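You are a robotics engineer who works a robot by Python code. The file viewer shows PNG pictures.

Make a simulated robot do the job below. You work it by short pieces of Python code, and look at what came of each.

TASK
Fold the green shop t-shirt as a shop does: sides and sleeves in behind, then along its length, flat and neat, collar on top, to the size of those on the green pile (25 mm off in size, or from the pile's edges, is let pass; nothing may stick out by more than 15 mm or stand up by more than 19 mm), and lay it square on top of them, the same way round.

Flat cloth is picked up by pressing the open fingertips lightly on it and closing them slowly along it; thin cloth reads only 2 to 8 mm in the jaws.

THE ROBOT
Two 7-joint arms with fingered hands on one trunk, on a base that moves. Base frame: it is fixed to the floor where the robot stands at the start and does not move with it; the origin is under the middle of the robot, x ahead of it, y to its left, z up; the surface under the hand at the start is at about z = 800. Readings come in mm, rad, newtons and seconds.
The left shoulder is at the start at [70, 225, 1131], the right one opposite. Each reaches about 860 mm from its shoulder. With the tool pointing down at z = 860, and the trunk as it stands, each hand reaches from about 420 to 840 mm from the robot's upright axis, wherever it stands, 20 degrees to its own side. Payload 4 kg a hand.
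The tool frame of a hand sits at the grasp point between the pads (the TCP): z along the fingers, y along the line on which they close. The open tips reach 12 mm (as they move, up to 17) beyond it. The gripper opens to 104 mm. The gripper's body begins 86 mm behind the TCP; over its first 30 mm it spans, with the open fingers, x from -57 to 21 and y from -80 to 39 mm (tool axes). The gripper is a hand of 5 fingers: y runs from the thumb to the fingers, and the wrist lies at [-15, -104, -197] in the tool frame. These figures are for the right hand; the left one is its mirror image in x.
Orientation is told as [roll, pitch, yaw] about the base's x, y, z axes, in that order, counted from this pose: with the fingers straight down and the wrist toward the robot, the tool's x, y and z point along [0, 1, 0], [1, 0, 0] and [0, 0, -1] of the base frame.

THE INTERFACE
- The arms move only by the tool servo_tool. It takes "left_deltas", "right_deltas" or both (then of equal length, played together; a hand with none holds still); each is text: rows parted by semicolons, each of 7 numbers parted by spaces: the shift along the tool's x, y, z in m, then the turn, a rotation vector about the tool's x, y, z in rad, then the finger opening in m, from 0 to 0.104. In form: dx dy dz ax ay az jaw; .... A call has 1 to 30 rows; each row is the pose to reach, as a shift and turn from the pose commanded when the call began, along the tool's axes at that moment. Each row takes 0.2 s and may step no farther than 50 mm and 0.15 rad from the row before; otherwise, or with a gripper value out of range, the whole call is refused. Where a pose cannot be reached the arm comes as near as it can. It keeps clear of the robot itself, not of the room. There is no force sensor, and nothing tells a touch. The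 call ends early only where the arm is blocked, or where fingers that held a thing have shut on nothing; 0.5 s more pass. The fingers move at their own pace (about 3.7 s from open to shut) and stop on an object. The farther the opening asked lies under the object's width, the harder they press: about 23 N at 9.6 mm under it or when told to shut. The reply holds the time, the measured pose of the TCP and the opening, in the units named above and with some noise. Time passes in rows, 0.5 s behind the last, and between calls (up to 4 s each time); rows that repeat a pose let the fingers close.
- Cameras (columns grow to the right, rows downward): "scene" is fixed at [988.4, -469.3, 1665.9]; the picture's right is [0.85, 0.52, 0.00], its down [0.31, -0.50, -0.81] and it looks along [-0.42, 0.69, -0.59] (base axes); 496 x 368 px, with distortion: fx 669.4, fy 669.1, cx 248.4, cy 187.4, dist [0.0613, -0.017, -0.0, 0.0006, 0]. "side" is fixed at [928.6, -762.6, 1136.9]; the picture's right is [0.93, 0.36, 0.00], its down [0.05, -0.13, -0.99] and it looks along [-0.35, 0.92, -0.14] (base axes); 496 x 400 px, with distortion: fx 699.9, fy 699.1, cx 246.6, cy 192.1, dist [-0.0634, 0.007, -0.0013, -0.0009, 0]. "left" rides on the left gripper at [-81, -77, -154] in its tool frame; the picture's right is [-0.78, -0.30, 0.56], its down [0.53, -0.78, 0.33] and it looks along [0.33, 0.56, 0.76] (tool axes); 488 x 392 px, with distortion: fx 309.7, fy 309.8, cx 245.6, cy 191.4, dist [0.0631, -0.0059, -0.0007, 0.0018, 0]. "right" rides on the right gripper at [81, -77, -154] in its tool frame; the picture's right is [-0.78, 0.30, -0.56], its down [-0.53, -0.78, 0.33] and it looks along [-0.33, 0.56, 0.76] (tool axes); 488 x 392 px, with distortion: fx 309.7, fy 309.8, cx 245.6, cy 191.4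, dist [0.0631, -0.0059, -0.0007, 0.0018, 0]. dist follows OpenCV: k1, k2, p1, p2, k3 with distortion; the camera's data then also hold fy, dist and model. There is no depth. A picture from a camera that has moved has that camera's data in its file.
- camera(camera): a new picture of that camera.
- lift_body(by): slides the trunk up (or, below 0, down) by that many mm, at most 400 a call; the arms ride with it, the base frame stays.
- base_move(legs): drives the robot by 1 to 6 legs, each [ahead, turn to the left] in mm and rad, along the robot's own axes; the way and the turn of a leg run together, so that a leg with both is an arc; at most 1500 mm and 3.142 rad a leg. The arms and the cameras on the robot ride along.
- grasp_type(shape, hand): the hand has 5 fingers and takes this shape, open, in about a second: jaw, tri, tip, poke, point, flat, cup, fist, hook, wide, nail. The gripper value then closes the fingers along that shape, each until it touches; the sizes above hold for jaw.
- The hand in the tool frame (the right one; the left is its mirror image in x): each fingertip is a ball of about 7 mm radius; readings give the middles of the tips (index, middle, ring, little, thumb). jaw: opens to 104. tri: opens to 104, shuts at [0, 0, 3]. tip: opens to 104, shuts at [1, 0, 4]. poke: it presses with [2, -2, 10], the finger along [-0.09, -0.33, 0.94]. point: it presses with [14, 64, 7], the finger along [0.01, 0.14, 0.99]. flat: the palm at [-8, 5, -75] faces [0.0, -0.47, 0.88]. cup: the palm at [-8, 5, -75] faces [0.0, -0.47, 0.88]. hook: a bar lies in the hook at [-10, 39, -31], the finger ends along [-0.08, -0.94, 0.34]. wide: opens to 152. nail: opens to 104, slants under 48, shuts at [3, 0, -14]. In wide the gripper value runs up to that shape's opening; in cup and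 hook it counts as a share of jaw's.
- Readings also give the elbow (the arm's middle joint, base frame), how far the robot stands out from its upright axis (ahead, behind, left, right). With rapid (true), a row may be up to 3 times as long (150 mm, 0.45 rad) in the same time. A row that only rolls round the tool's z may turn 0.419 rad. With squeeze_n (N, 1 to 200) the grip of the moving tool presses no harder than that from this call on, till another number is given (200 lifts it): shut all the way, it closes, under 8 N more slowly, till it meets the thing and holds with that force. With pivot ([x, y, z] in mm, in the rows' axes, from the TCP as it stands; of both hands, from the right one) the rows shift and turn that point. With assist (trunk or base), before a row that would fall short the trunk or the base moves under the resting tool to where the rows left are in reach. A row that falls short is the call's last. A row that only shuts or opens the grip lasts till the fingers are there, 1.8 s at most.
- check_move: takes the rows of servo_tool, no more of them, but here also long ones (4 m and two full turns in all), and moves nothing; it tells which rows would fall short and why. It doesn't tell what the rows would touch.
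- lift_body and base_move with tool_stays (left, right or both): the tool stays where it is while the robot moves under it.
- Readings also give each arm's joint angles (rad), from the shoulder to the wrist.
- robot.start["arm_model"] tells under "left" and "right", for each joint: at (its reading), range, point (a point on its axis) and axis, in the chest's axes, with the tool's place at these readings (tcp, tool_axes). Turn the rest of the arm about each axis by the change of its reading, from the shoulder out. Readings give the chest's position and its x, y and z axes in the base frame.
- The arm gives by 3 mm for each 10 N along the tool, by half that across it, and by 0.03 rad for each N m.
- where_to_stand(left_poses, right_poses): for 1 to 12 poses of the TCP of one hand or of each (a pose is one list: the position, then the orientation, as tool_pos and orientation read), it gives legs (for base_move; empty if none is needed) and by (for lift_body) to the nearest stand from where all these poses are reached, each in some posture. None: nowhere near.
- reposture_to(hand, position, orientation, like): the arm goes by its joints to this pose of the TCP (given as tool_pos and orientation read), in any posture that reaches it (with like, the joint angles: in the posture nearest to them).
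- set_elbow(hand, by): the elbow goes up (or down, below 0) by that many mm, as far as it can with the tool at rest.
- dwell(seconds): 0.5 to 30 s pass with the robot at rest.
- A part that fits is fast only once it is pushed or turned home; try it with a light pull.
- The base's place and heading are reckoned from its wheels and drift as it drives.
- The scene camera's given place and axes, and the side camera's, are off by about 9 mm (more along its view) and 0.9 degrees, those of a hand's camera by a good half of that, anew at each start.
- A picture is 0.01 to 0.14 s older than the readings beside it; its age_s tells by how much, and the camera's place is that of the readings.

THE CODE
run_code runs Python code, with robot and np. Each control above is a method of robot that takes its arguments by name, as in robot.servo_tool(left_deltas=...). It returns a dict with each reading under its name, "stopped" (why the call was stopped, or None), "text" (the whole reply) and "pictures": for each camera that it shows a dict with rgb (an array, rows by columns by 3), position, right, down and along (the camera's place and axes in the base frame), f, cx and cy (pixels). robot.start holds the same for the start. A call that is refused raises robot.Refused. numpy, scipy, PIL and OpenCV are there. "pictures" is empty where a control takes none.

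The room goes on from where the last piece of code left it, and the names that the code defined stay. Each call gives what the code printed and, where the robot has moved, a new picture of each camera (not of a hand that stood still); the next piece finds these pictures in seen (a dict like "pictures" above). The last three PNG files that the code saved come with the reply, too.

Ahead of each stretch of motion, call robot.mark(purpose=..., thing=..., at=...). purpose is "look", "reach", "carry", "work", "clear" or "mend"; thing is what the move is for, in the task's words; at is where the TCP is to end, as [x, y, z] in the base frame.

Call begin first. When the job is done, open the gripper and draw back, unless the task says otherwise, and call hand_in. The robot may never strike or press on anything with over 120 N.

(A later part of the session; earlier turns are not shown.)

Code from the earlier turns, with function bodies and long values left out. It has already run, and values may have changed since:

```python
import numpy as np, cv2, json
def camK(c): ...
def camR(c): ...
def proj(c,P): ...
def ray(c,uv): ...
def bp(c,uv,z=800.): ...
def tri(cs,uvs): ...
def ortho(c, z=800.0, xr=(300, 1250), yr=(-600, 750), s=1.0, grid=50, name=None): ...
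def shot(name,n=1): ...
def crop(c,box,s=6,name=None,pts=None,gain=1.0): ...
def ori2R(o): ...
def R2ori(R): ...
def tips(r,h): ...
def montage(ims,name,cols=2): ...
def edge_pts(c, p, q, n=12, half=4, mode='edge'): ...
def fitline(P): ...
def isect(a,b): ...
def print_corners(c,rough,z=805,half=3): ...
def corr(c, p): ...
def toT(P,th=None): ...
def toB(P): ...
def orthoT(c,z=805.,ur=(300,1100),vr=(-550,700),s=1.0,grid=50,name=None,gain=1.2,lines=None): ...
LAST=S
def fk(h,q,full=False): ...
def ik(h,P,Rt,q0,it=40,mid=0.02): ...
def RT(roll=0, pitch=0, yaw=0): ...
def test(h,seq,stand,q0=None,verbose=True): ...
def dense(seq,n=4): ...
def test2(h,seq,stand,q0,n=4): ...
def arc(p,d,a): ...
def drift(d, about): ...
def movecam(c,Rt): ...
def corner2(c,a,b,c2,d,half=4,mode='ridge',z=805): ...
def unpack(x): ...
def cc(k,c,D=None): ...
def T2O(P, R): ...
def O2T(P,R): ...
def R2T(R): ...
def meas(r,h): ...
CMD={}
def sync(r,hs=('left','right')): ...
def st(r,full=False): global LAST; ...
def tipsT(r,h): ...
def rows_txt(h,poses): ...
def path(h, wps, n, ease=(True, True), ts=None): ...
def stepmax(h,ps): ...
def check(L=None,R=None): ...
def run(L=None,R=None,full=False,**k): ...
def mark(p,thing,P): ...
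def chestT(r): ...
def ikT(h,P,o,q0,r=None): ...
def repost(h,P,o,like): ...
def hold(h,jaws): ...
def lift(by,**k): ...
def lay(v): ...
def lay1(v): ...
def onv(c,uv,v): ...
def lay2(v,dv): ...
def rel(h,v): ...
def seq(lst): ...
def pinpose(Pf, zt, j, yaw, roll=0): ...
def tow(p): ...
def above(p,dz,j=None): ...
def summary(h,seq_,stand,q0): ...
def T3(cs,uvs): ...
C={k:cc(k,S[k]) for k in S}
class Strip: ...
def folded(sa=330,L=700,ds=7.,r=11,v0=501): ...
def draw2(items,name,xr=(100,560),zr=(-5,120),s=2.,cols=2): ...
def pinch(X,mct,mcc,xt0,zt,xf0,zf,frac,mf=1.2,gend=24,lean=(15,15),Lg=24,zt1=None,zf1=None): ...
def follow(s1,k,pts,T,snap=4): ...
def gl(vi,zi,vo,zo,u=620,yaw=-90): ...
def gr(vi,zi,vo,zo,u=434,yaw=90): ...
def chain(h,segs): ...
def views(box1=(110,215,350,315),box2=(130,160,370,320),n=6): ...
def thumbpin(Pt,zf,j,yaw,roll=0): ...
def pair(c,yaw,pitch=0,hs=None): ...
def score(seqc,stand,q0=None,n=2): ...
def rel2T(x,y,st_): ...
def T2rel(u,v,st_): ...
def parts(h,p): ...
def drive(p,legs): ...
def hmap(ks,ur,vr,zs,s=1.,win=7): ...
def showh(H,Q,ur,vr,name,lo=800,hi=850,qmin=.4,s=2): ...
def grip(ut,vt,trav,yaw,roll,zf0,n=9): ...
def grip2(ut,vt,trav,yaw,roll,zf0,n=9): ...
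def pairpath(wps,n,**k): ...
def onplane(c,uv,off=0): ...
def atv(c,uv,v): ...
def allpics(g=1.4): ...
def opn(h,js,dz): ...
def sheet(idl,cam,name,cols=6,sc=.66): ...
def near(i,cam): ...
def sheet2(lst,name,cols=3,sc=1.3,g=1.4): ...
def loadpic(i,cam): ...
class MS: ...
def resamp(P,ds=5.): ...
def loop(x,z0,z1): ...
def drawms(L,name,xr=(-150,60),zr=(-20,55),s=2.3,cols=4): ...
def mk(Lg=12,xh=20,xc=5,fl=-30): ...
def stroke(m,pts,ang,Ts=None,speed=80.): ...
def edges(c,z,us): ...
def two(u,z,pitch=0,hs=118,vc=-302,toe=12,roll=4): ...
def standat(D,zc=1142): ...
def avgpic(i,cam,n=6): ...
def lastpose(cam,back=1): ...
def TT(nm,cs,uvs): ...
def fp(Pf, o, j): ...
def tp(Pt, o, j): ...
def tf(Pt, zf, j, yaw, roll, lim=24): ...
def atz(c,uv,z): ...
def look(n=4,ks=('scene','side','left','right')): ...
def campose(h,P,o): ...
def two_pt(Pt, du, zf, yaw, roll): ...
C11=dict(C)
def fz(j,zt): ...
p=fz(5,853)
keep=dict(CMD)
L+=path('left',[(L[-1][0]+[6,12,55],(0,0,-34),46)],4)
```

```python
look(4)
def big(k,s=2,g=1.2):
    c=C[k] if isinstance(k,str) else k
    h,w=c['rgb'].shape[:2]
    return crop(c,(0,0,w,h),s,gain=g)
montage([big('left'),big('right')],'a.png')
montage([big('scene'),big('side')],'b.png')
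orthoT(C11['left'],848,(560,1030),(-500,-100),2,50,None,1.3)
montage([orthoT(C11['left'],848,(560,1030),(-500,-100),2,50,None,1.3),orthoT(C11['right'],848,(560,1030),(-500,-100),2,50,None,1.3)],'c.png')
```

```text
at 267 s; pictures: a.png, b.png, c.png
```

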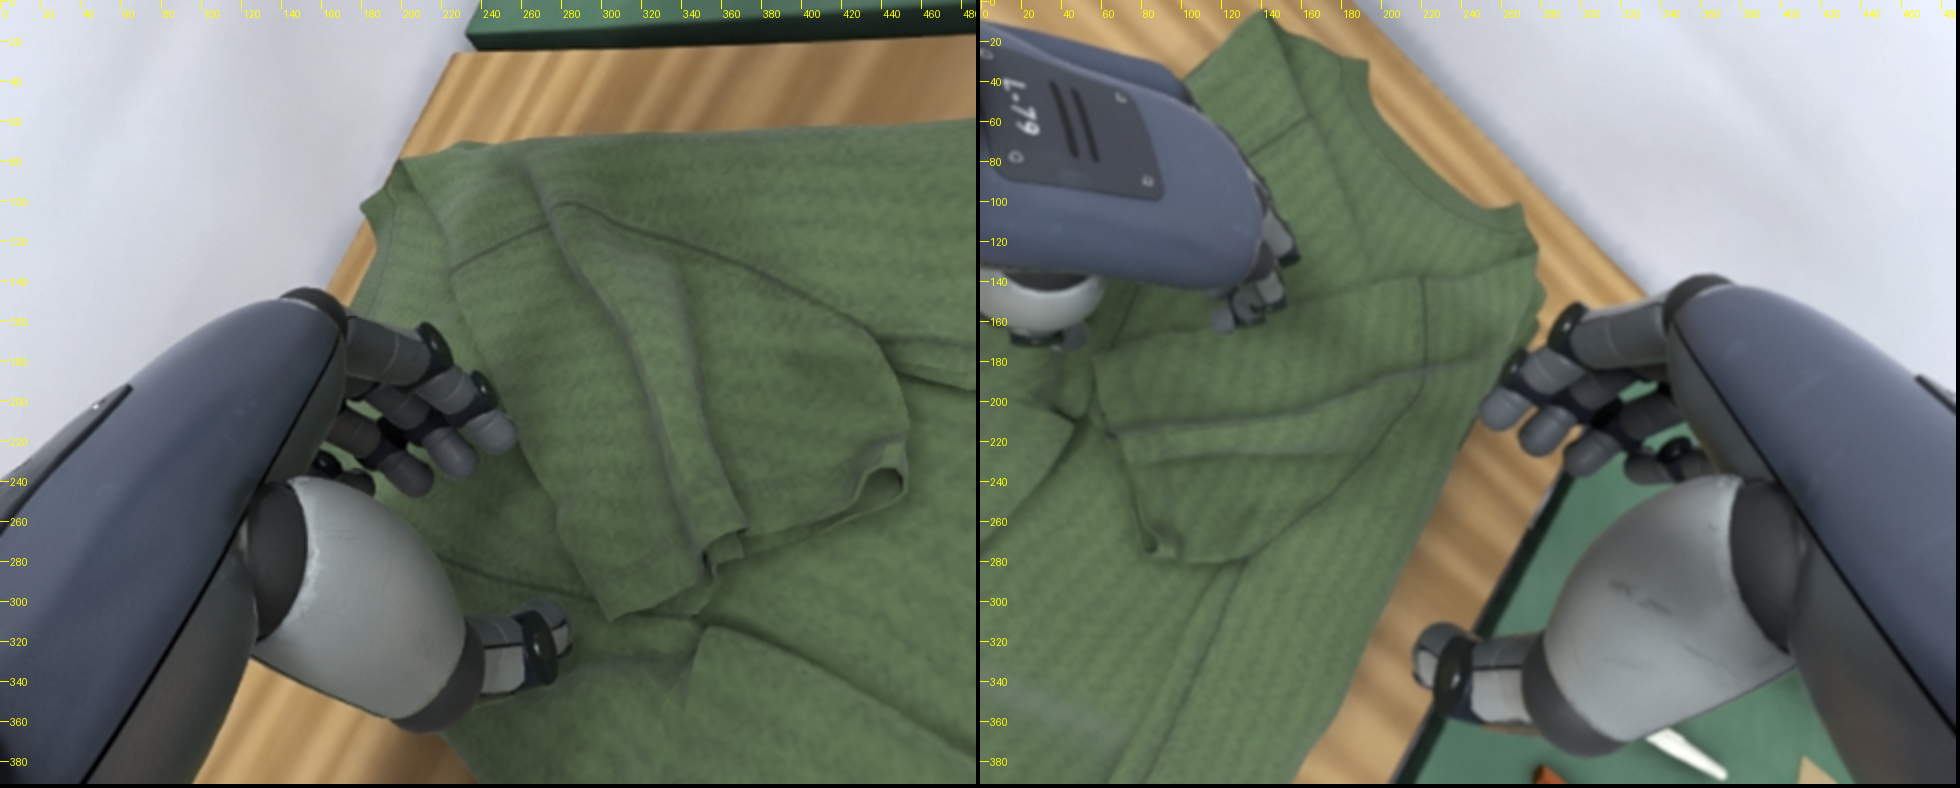

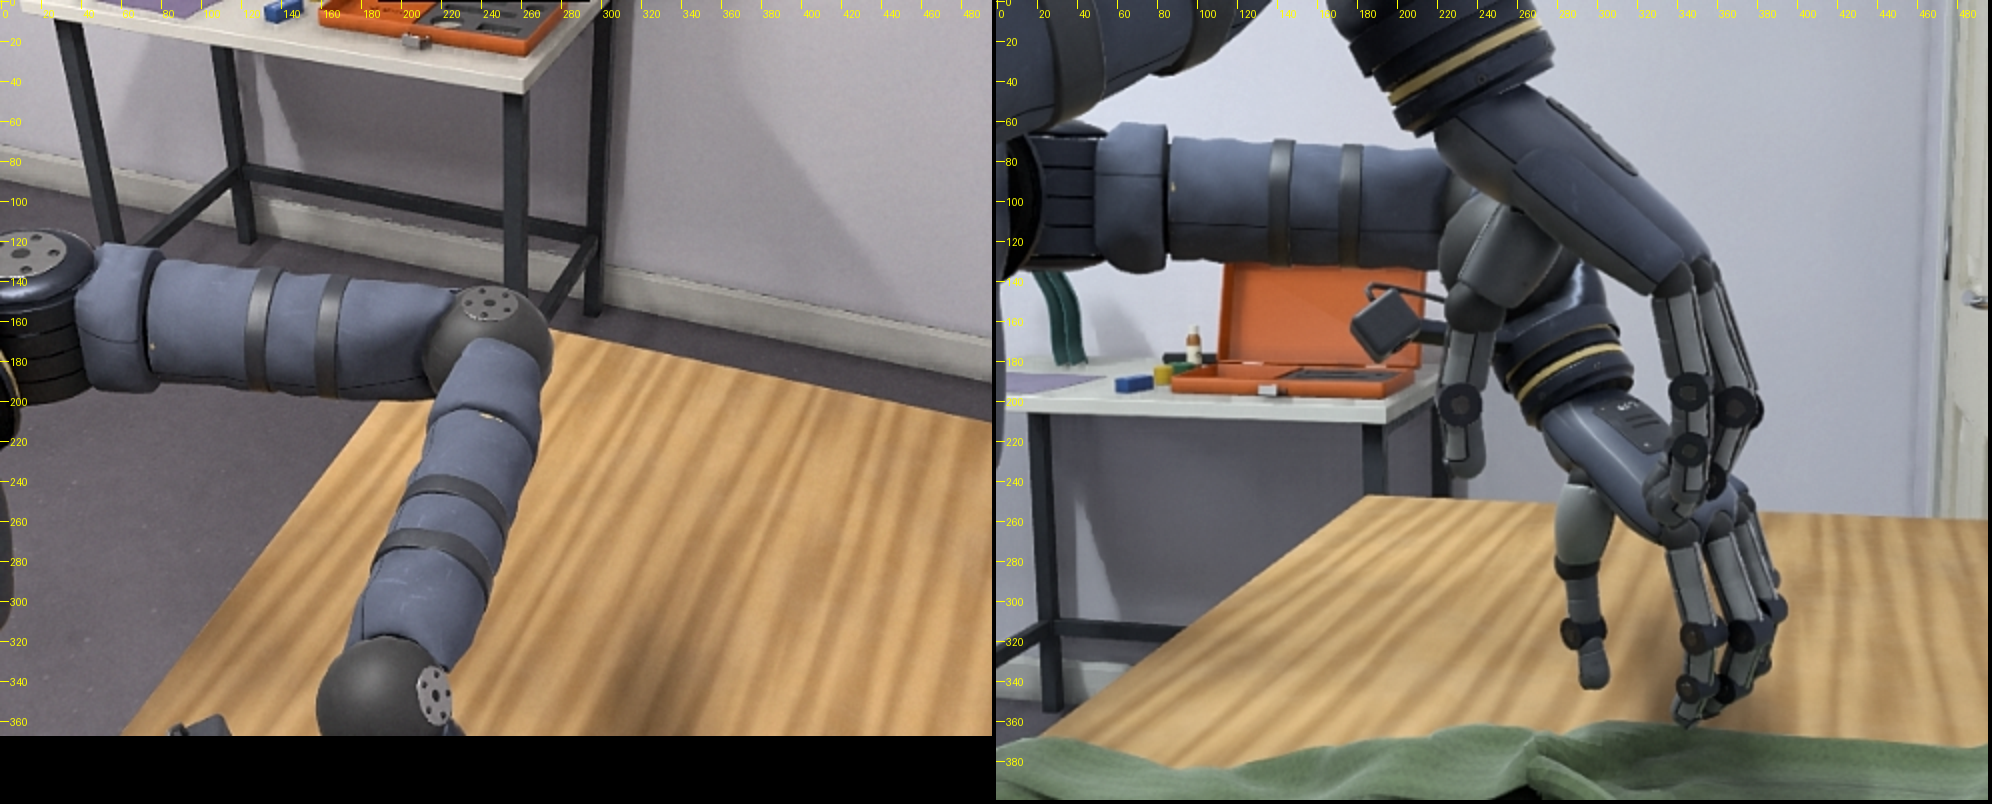

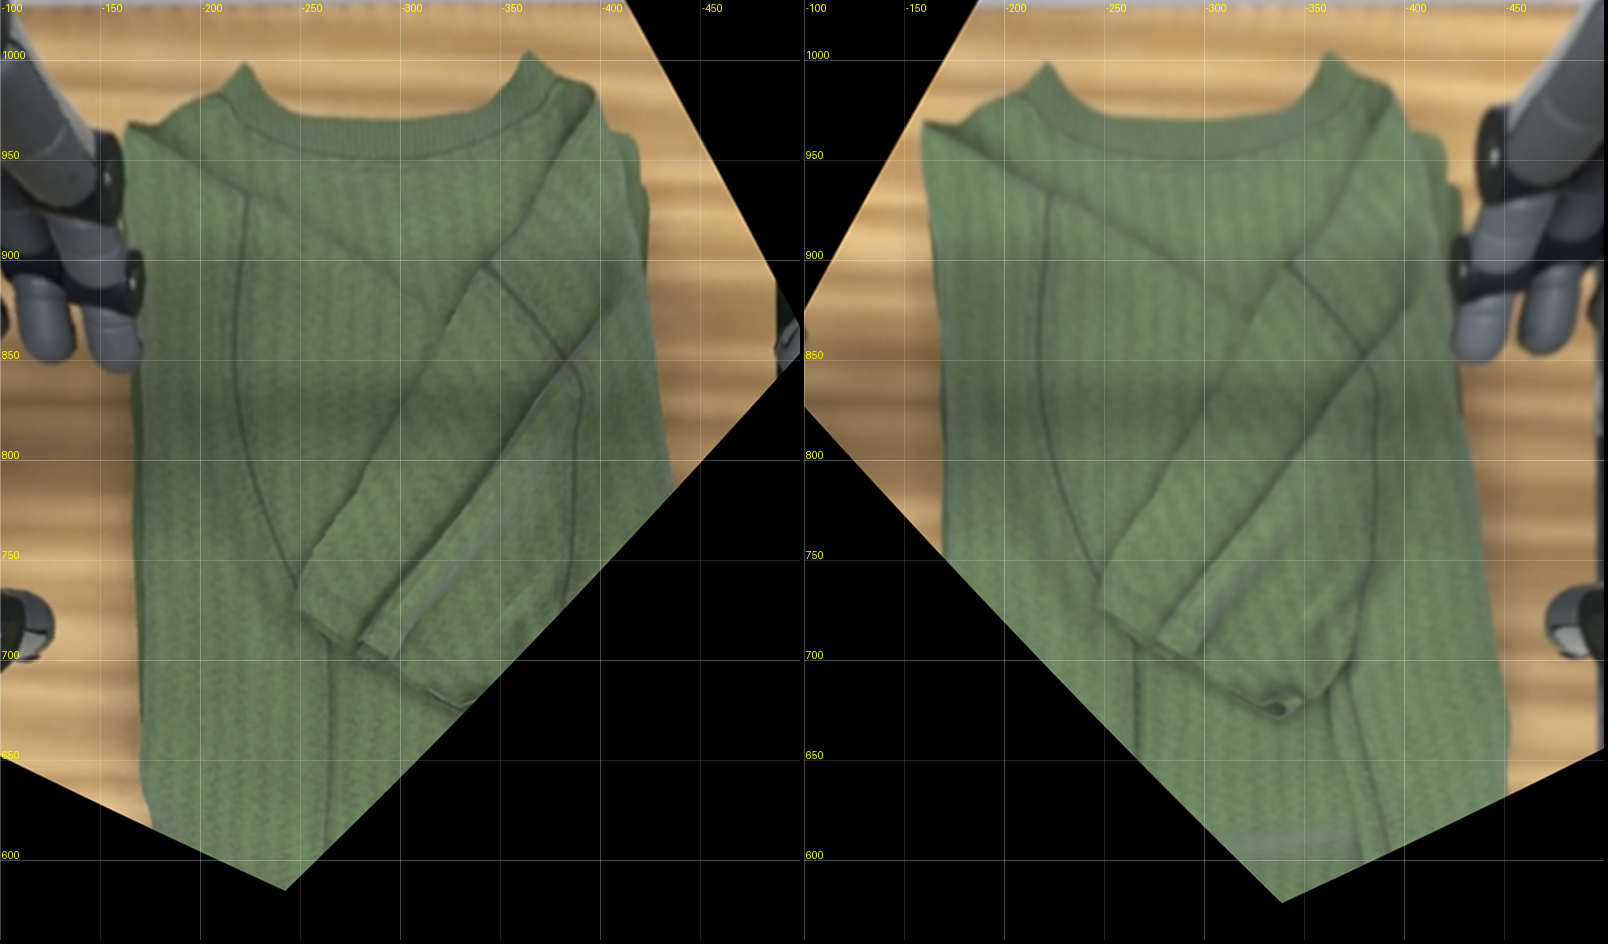

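```python
montage([crop(C['left'],(240,190,400,330),6,gain=1.5),crop(C['right'],(30,140,190,280),6,gain=1.5)],'a.png')
ur=(660,900);vr=(-400,-190)
H,Q=hmap(['left','right'],ur,vr,np.arange(838,880,1.),win=5)
I1=showh(H,Q,ur,vr,None,840,875,s=4)
H2,Q2=hmap([C11['left'],C11['right']],ur,vr,np.arange(838,880,1.),win=5)
I2=showh(H2,Q2,ur,vr,None,840,875,s=4)
montage([I1,I2],'b.png')
montage([orthoT(C['left'],853,ur,vr,4,20,None,1.5),orthoT(C['right'],853,ur,vr,4,20,None,1.5)],'c.png')
```

```text
at 267 s; pictures: a.png, b.png, c.png
```

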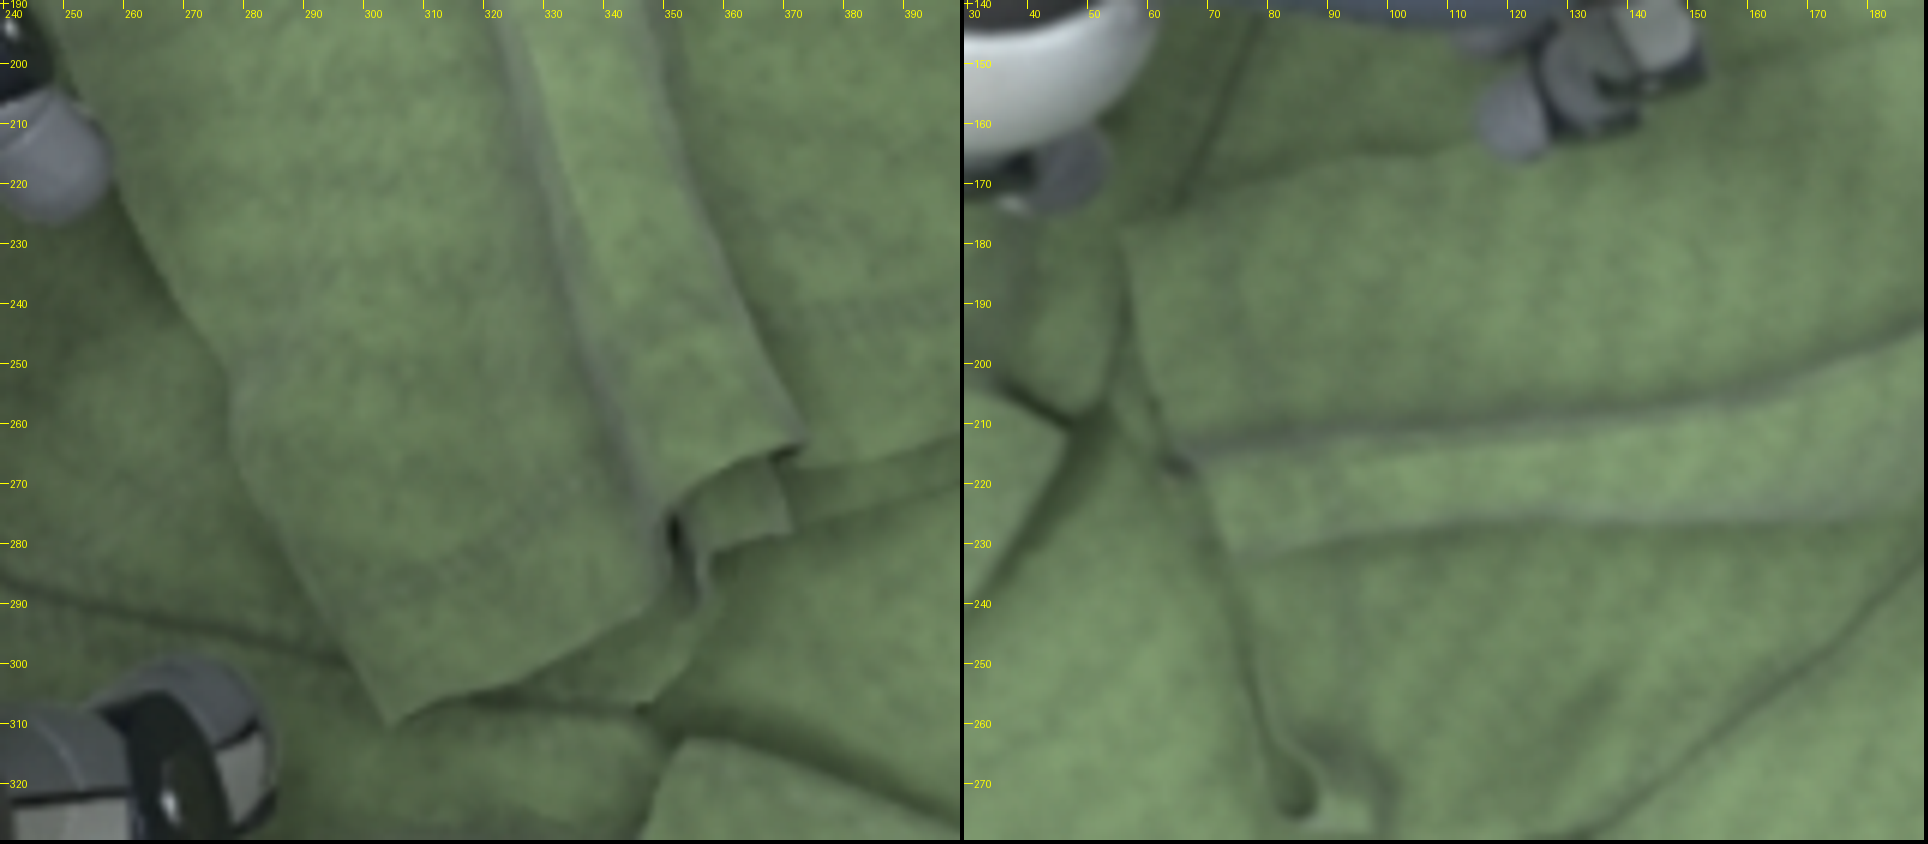

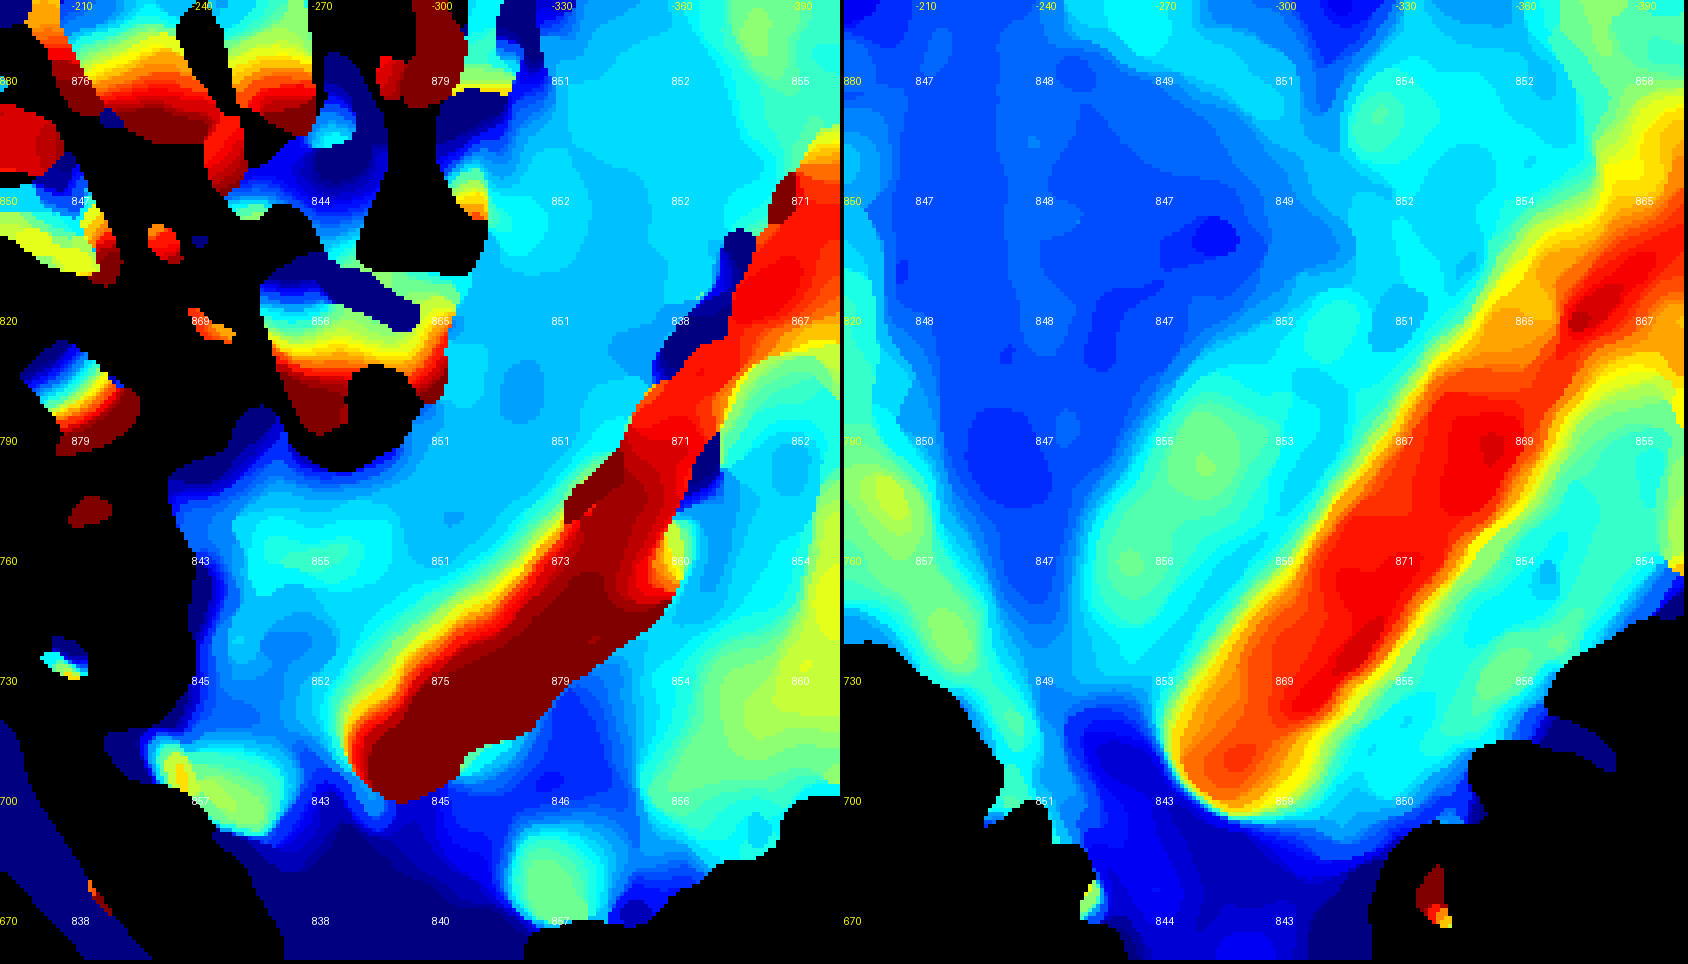

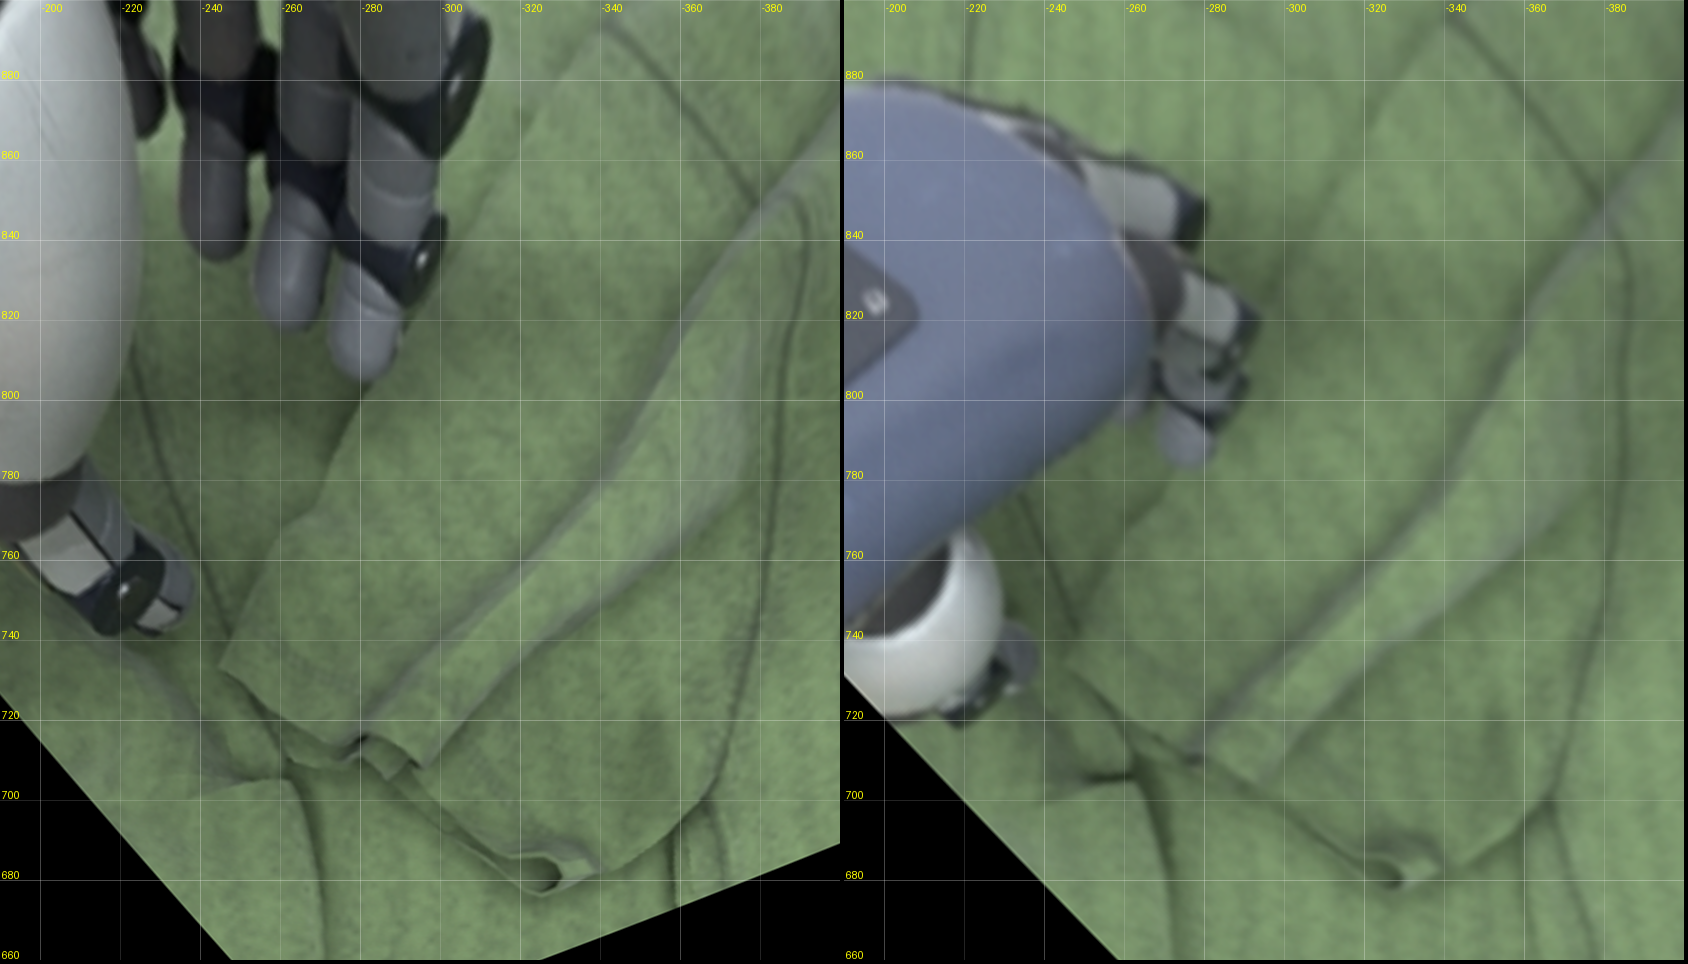

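```python
n_=np.array([np.cos(np.radians(60)),np.sin(np.radians(60))])
E=np.array([772,-266.5])
Fp=np.r_[E+11*n_,854.0]; 
def ft(Pf,zt,j,yaw,roll):  # fingertips at Pf, thumb tip at height zt
    th=np.degrees(np.arcsin(np.clip((Pf[2]-zt+1.4)/(j+15),-1,1))); return fp(Pf,(roll,th,yaw),j)
g=ft(Fp,856.,33,60,0); print(g[0],R2T(g[1]))
Rr=path('right',[((745,-350,985),(2,-6,32),45),above(g,22)],12)
Lr=path('left',[((745,-215,950),(-2,-4,-34),46),((725,-120,985),(-4,-10,-35),46)],8); Lr+= [Lr[-1]]*4
check(Lr,Rr)
print(LAST['right_fingertips'],LAST['left_fingertips'])
```

```text
[ 765.527 -277.711  858.5  ] [ 0.    -0.716 60.   ]
left 12 rows, max step 33.1 mm 0.038 rad
right 12 rows, max step 24.0 mm 0.112 rad
every row is in reach
left fingertips at the last pose, as now bent (base frame): [[763.0, -13.0, 976.0], [770.0, 3.0, 975.0], [778.0, 17.0, 978.0], [788.0, 30.0, 989.0], [711.0, 19.0, 988.0]]
right fingertips at the last pose, as now bent (base frame): [[813.0, -107.0, 876.0], [829.0, -113.0, 876.0], [845.0, -119.0, 880.0], [860.0, -123.0, 892.0], [792.0, -180.0, 878.0]]
[[6.5, 36.9, 3.6], [-10.7, 37.4, 4.1], [-27.2, 37.5, 0.1], [-42.2, 38.8, -11.5], [0.2, -38.7, 2.9]] [[-6.3, 29.7, 4.4], [11.3, 29.8, 3.4], [27.1, 30.7, -0.2], [42.2, 32.2, -12.1], [0.4, -31.7, 2.3]]
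at 267 s; pictures: scene, side
```

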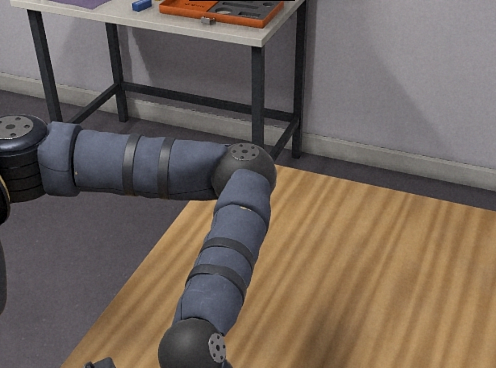

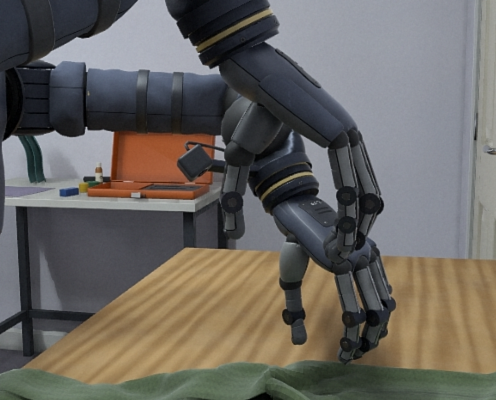

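```python
mark('mend','right sleeve of the shirt',g[0])
r=run(Lr,Rr)
look(3,('left','right'))
print(tipsT(r,'right').round(1))
montage([big('left'),big('right')],'a.png')
ur=(660,900);vr=(-400,-190)
T=tipsT(r,'right')
Ls=[[(t[0]-3,t[1]),(t[0]+3,t[1]),(t[0],t[1]),(t[0],t[1]-3),(t[0],t[1]+3)] for t in T]
montage([orthoT(C['left'],853,ur,vr,4,20,None,1.5,lines=Ls),orthoT(C['right'],853,ur,vr,4,20,None,1.5,lines=Ls)],'c.png')
```

```text
t 270.2 stopped None chest [ 197.  -201.1 1141.4] hd -6.6
  left [ 725. -119.  985.] [ -3.9 -10.  -35.1] gap 44.8 meas-cmd [-0.  1. -0.] q [ 1.66  0.87 -1.51  1.92  1.46 -1.24  0.62]
  right [ 765.9 -277.4  879.8] [-0.1 -0.6 59.8] gap 34.0 meas-cmd [ 0.4  0.3 -0.7] q [ 1.19  0.44 -1.2   1.5   1.34 -1.12 -0.22]
[[ 771.8 -254.6  876. ]
 [ 787.2 -262.7  875.3]
 [ 801.8 -269.7  879.4]
 [ 816.3 -275.   891.5]
 [ 753.8 -298.1  877. ]]
at 270 s; pictures: scene, right, left, side, a.png, c.png
```

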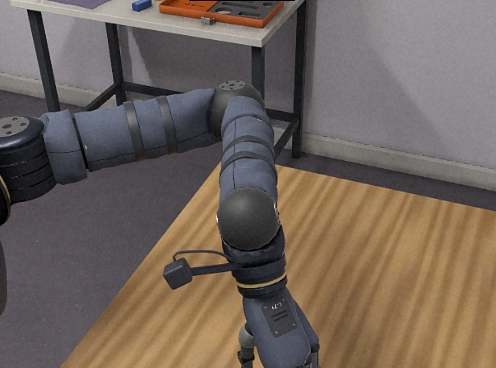

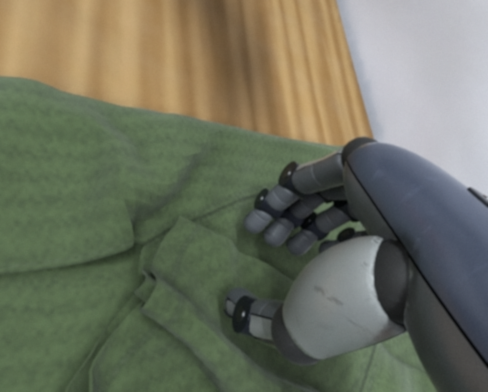

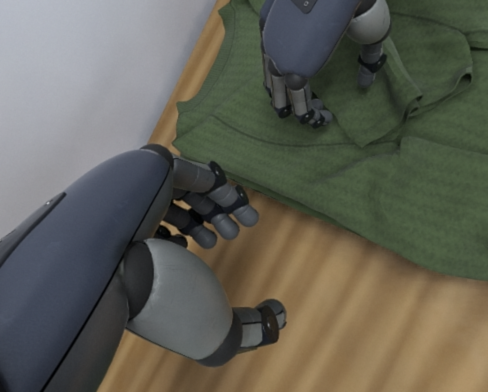

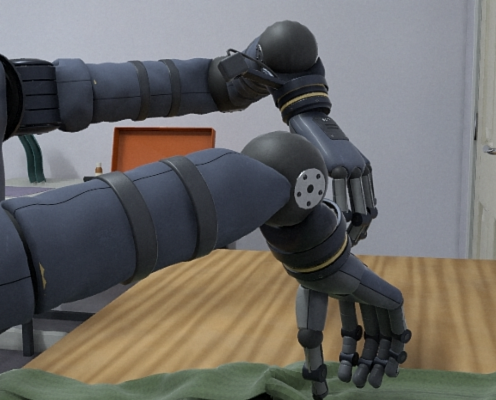

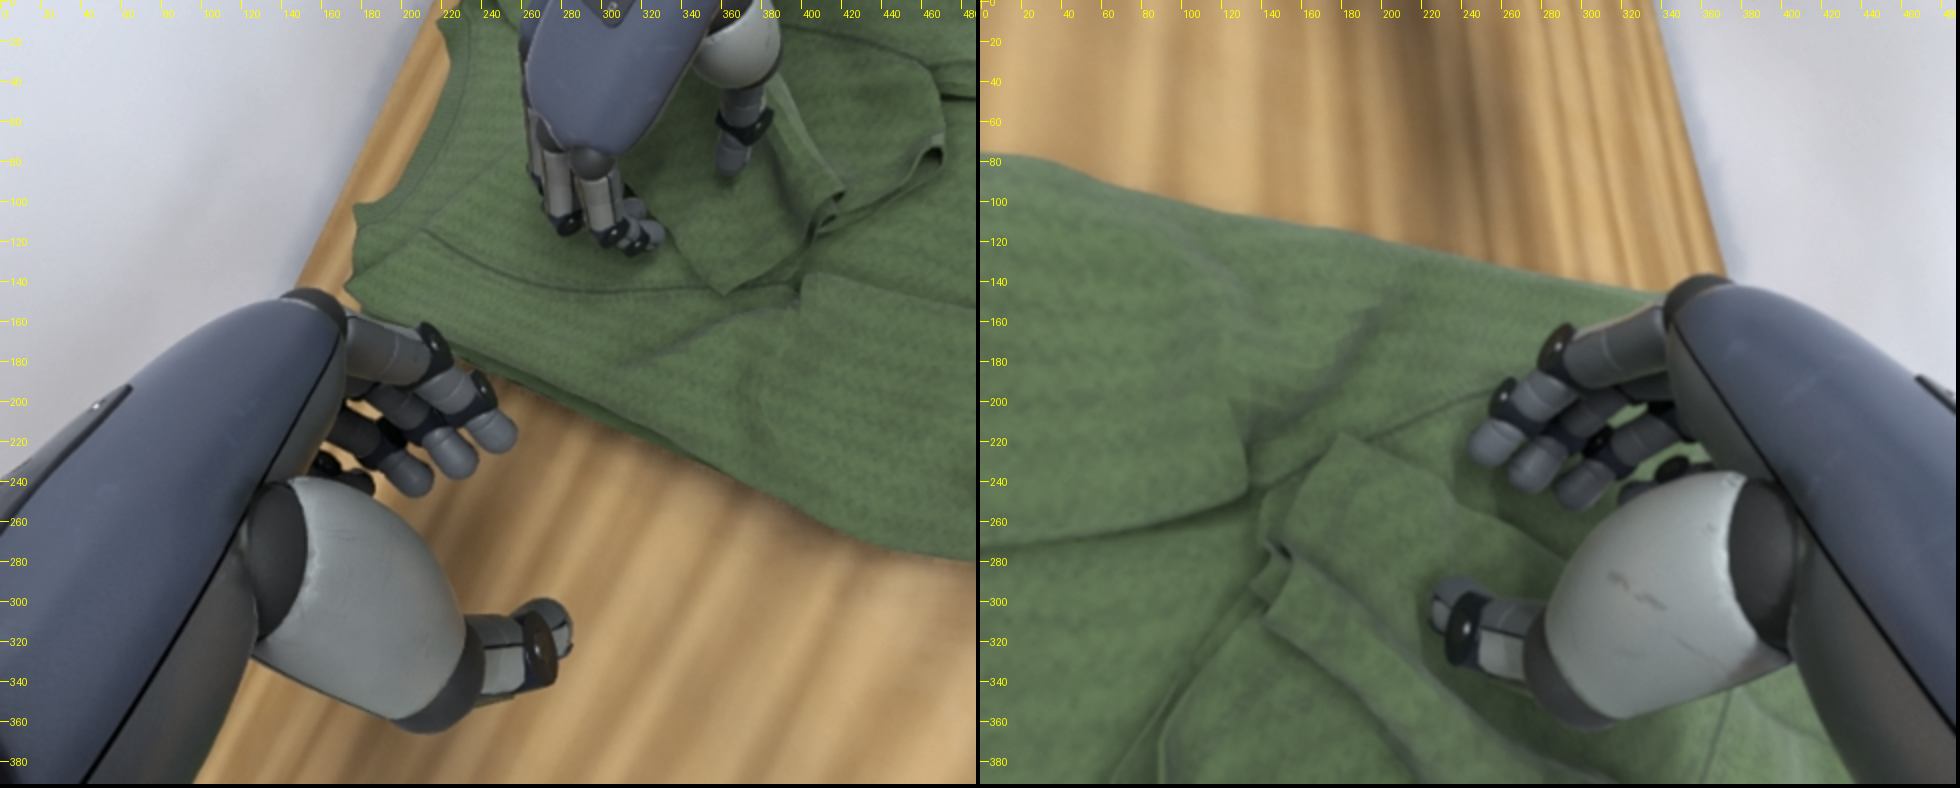

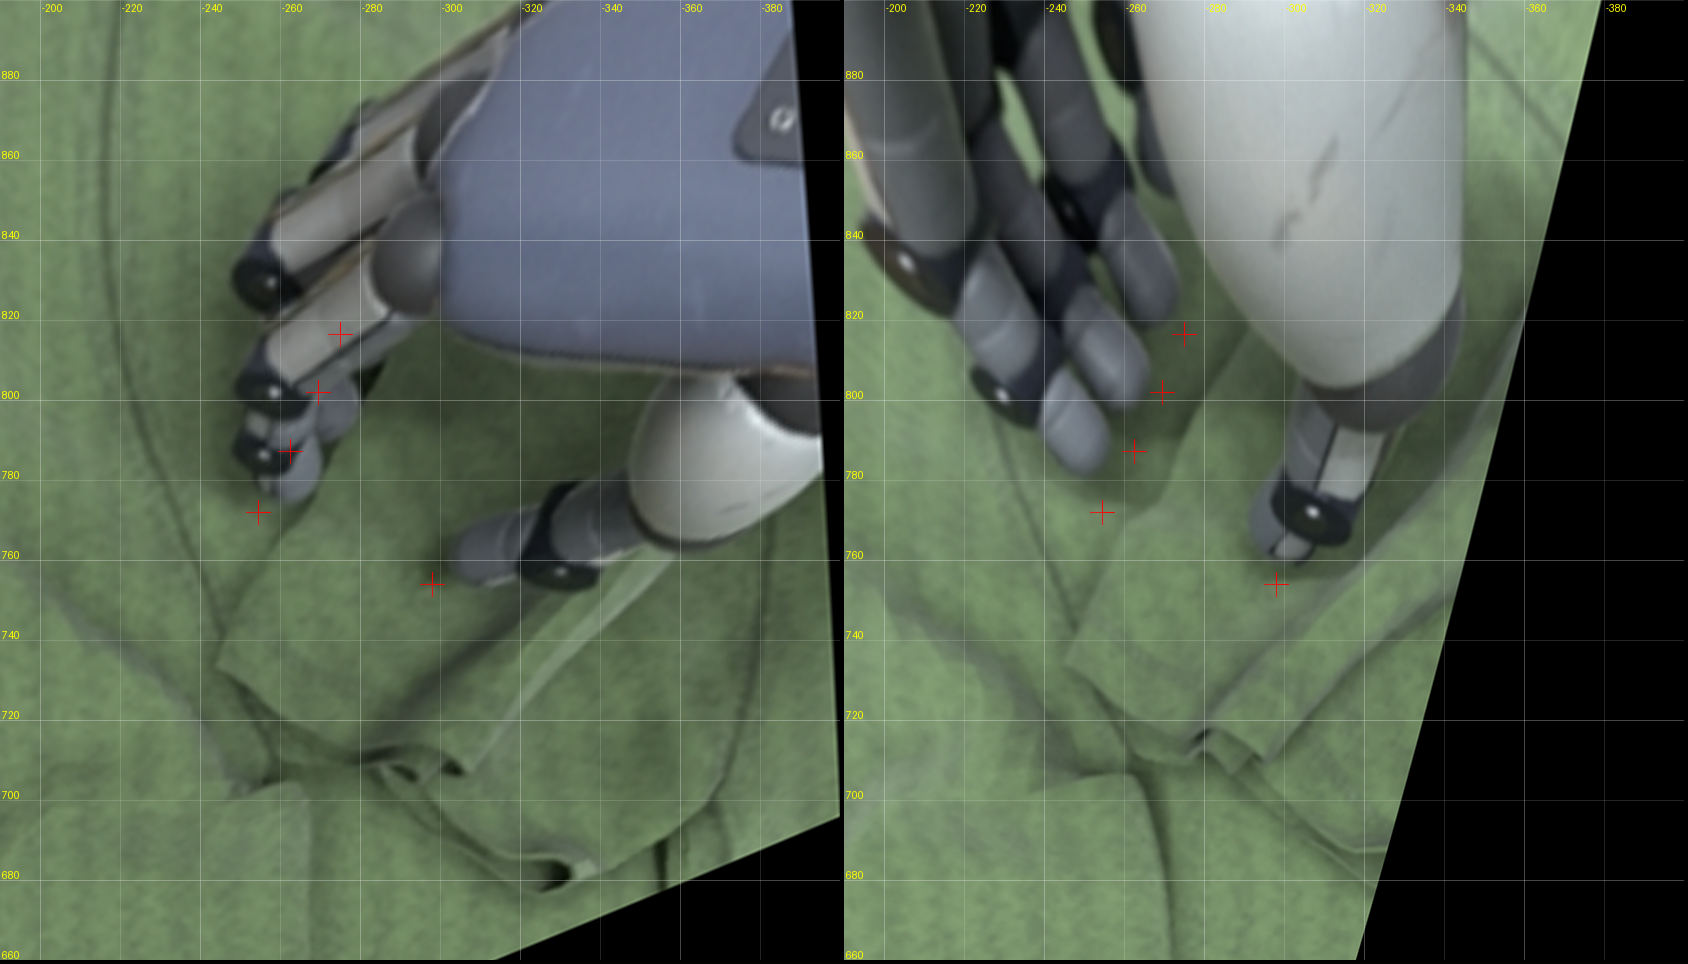

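```python
Fp[2]=854.0
Rr=path('right',[above(ft(Fp,855.8,33,60,0),0)],4)
Rr+=[ft(Fp,855.8,j,60,0) for j in (28,23,18,13)]
r=run(None,Rr)
look(3,('left','right'))
print(tipsT(r,'right').round(1))
montage([crop(C['left'],(260,60,420,190),6,gain=1.5),crop(C['right'],(160,180,320,320),6,gain=1.5)],'a.png')
```

```text
t 272.3 stopped None chest [ 196.9 -201.2 1141.4] hd -6.6
  left [ 725.  -119.   985.1] [ -3.9 -10.  -35.1] gap 44.8 meas-cmd [-0.   1.   0.1] q [ 1.66  0.87 -1.51  1.92  1.46 -1.24  0.62]
  right [ 771.3 -269.1  858.1] [-0.2 -0.6 59.7] gap 15.2 meas-cmd [ 0.8 -0.  -0.3] q [ 1.16  0.4  -1.21  1.45  1.31 -1.08 -0.24]
[[ 772.  -256.8  855.8]
 [ 786.  -264.9  856.1]
 [ 800.5 -274.2  858.9]
 [ 815.  -280.4  869.9]
 [ 768.1 -271.8  858.9]]
at 272 s; pictures: scene, right, side, a.png
```

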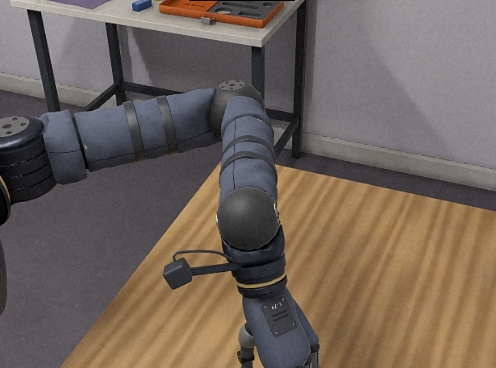

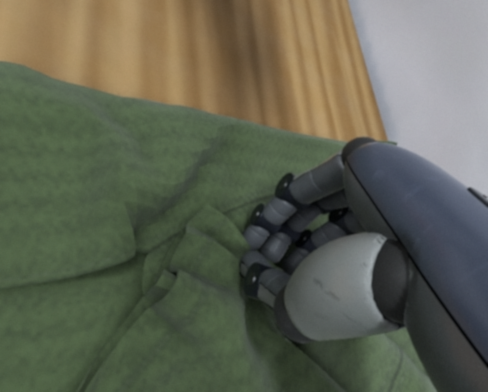

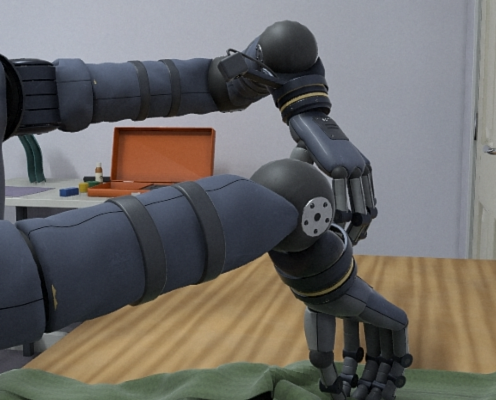

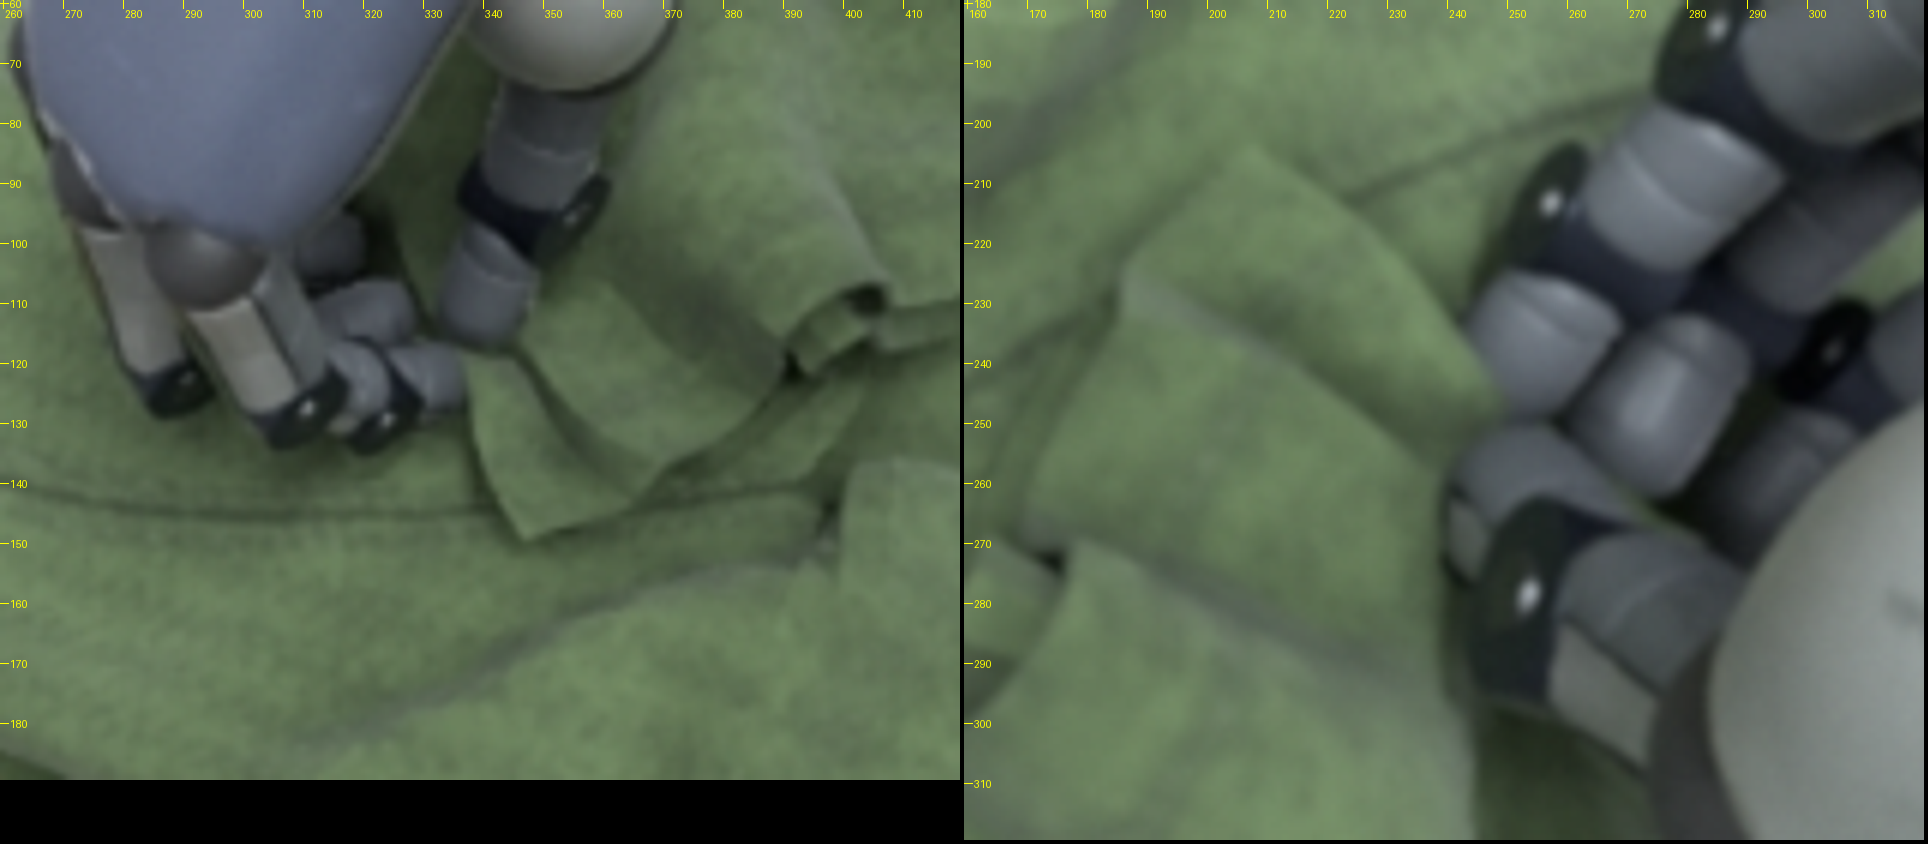

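```python
print(r['right_fingertips']); print(r['text'][:1500])
montage([crop(C['left'],(300,80,380,160),11,gain=1.7),crop(C['right'],(210,210,300,300),10,gain=1.7)],'a.png')
```

```text
[[5.6, 11.0, 2.2], [-10.6, 11.1, 1.9], [-27.8, 10.3, -0.8], [-43.5, 12.2, -11.7], [1.4, -4.0, -0.8]]
t: 272.3
left_tool_pos: [739.0, 5.5, 985.1]
left_orientation: [-0.068, 0.175, -0.445]
left_finger_gap: 44.8
left_shape: jaw
left_fingertips: [[-6.3, 29.7, 4.4], [11.3, 29.8, 3.4], [27.1, 30.7, -0.2], [42.2, 32.2, -12.1], [0.4, -31.7, 2.3]]
left_joint angles: [1.662, 0.866, -1.511, 1.92, 1.456, -1.244, 0.625]
left_elbow: [510.0, 312.0, 1163.0]
right_tool_pos: [809.7, -134.7, 858.1]
right_orientation: [-0.004, 0.01, 1.209]
right_finger_gap: 15.2
right_shape: jaw
right_fingertips: [[5.6, 11.0, 2.2], [-10.6, 11.1, 1.9], [-27.8, 10.3, -0.8], [-43.5, 12.2, -11.7], [1.4, -4.0, -0.8]]
right_joint angles: [1.159, 0.401, -1.21, 1.45, 1.309, -1.084, -0.239]
right_elbow: [604.0, -484.0, 1023.0]
right joints allow a turn about the tool's z of: [2.094, -1.396]
trunk travel left (down, up): [-637.0, 303.0]
robot x, y, heading: [235.1, -164.9, 0.046]
stands out: [640.0, 270.0, 530.0, 410.0]
chest position: [232.0, -163.5, 1141.4]
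chest axes: [[0.9991, 0.043, -0.0002], [-0.043, 0.9991, 0.0], [0.0002, 0.0001, 1.0]]
at 272 s; pictures: a.png
```

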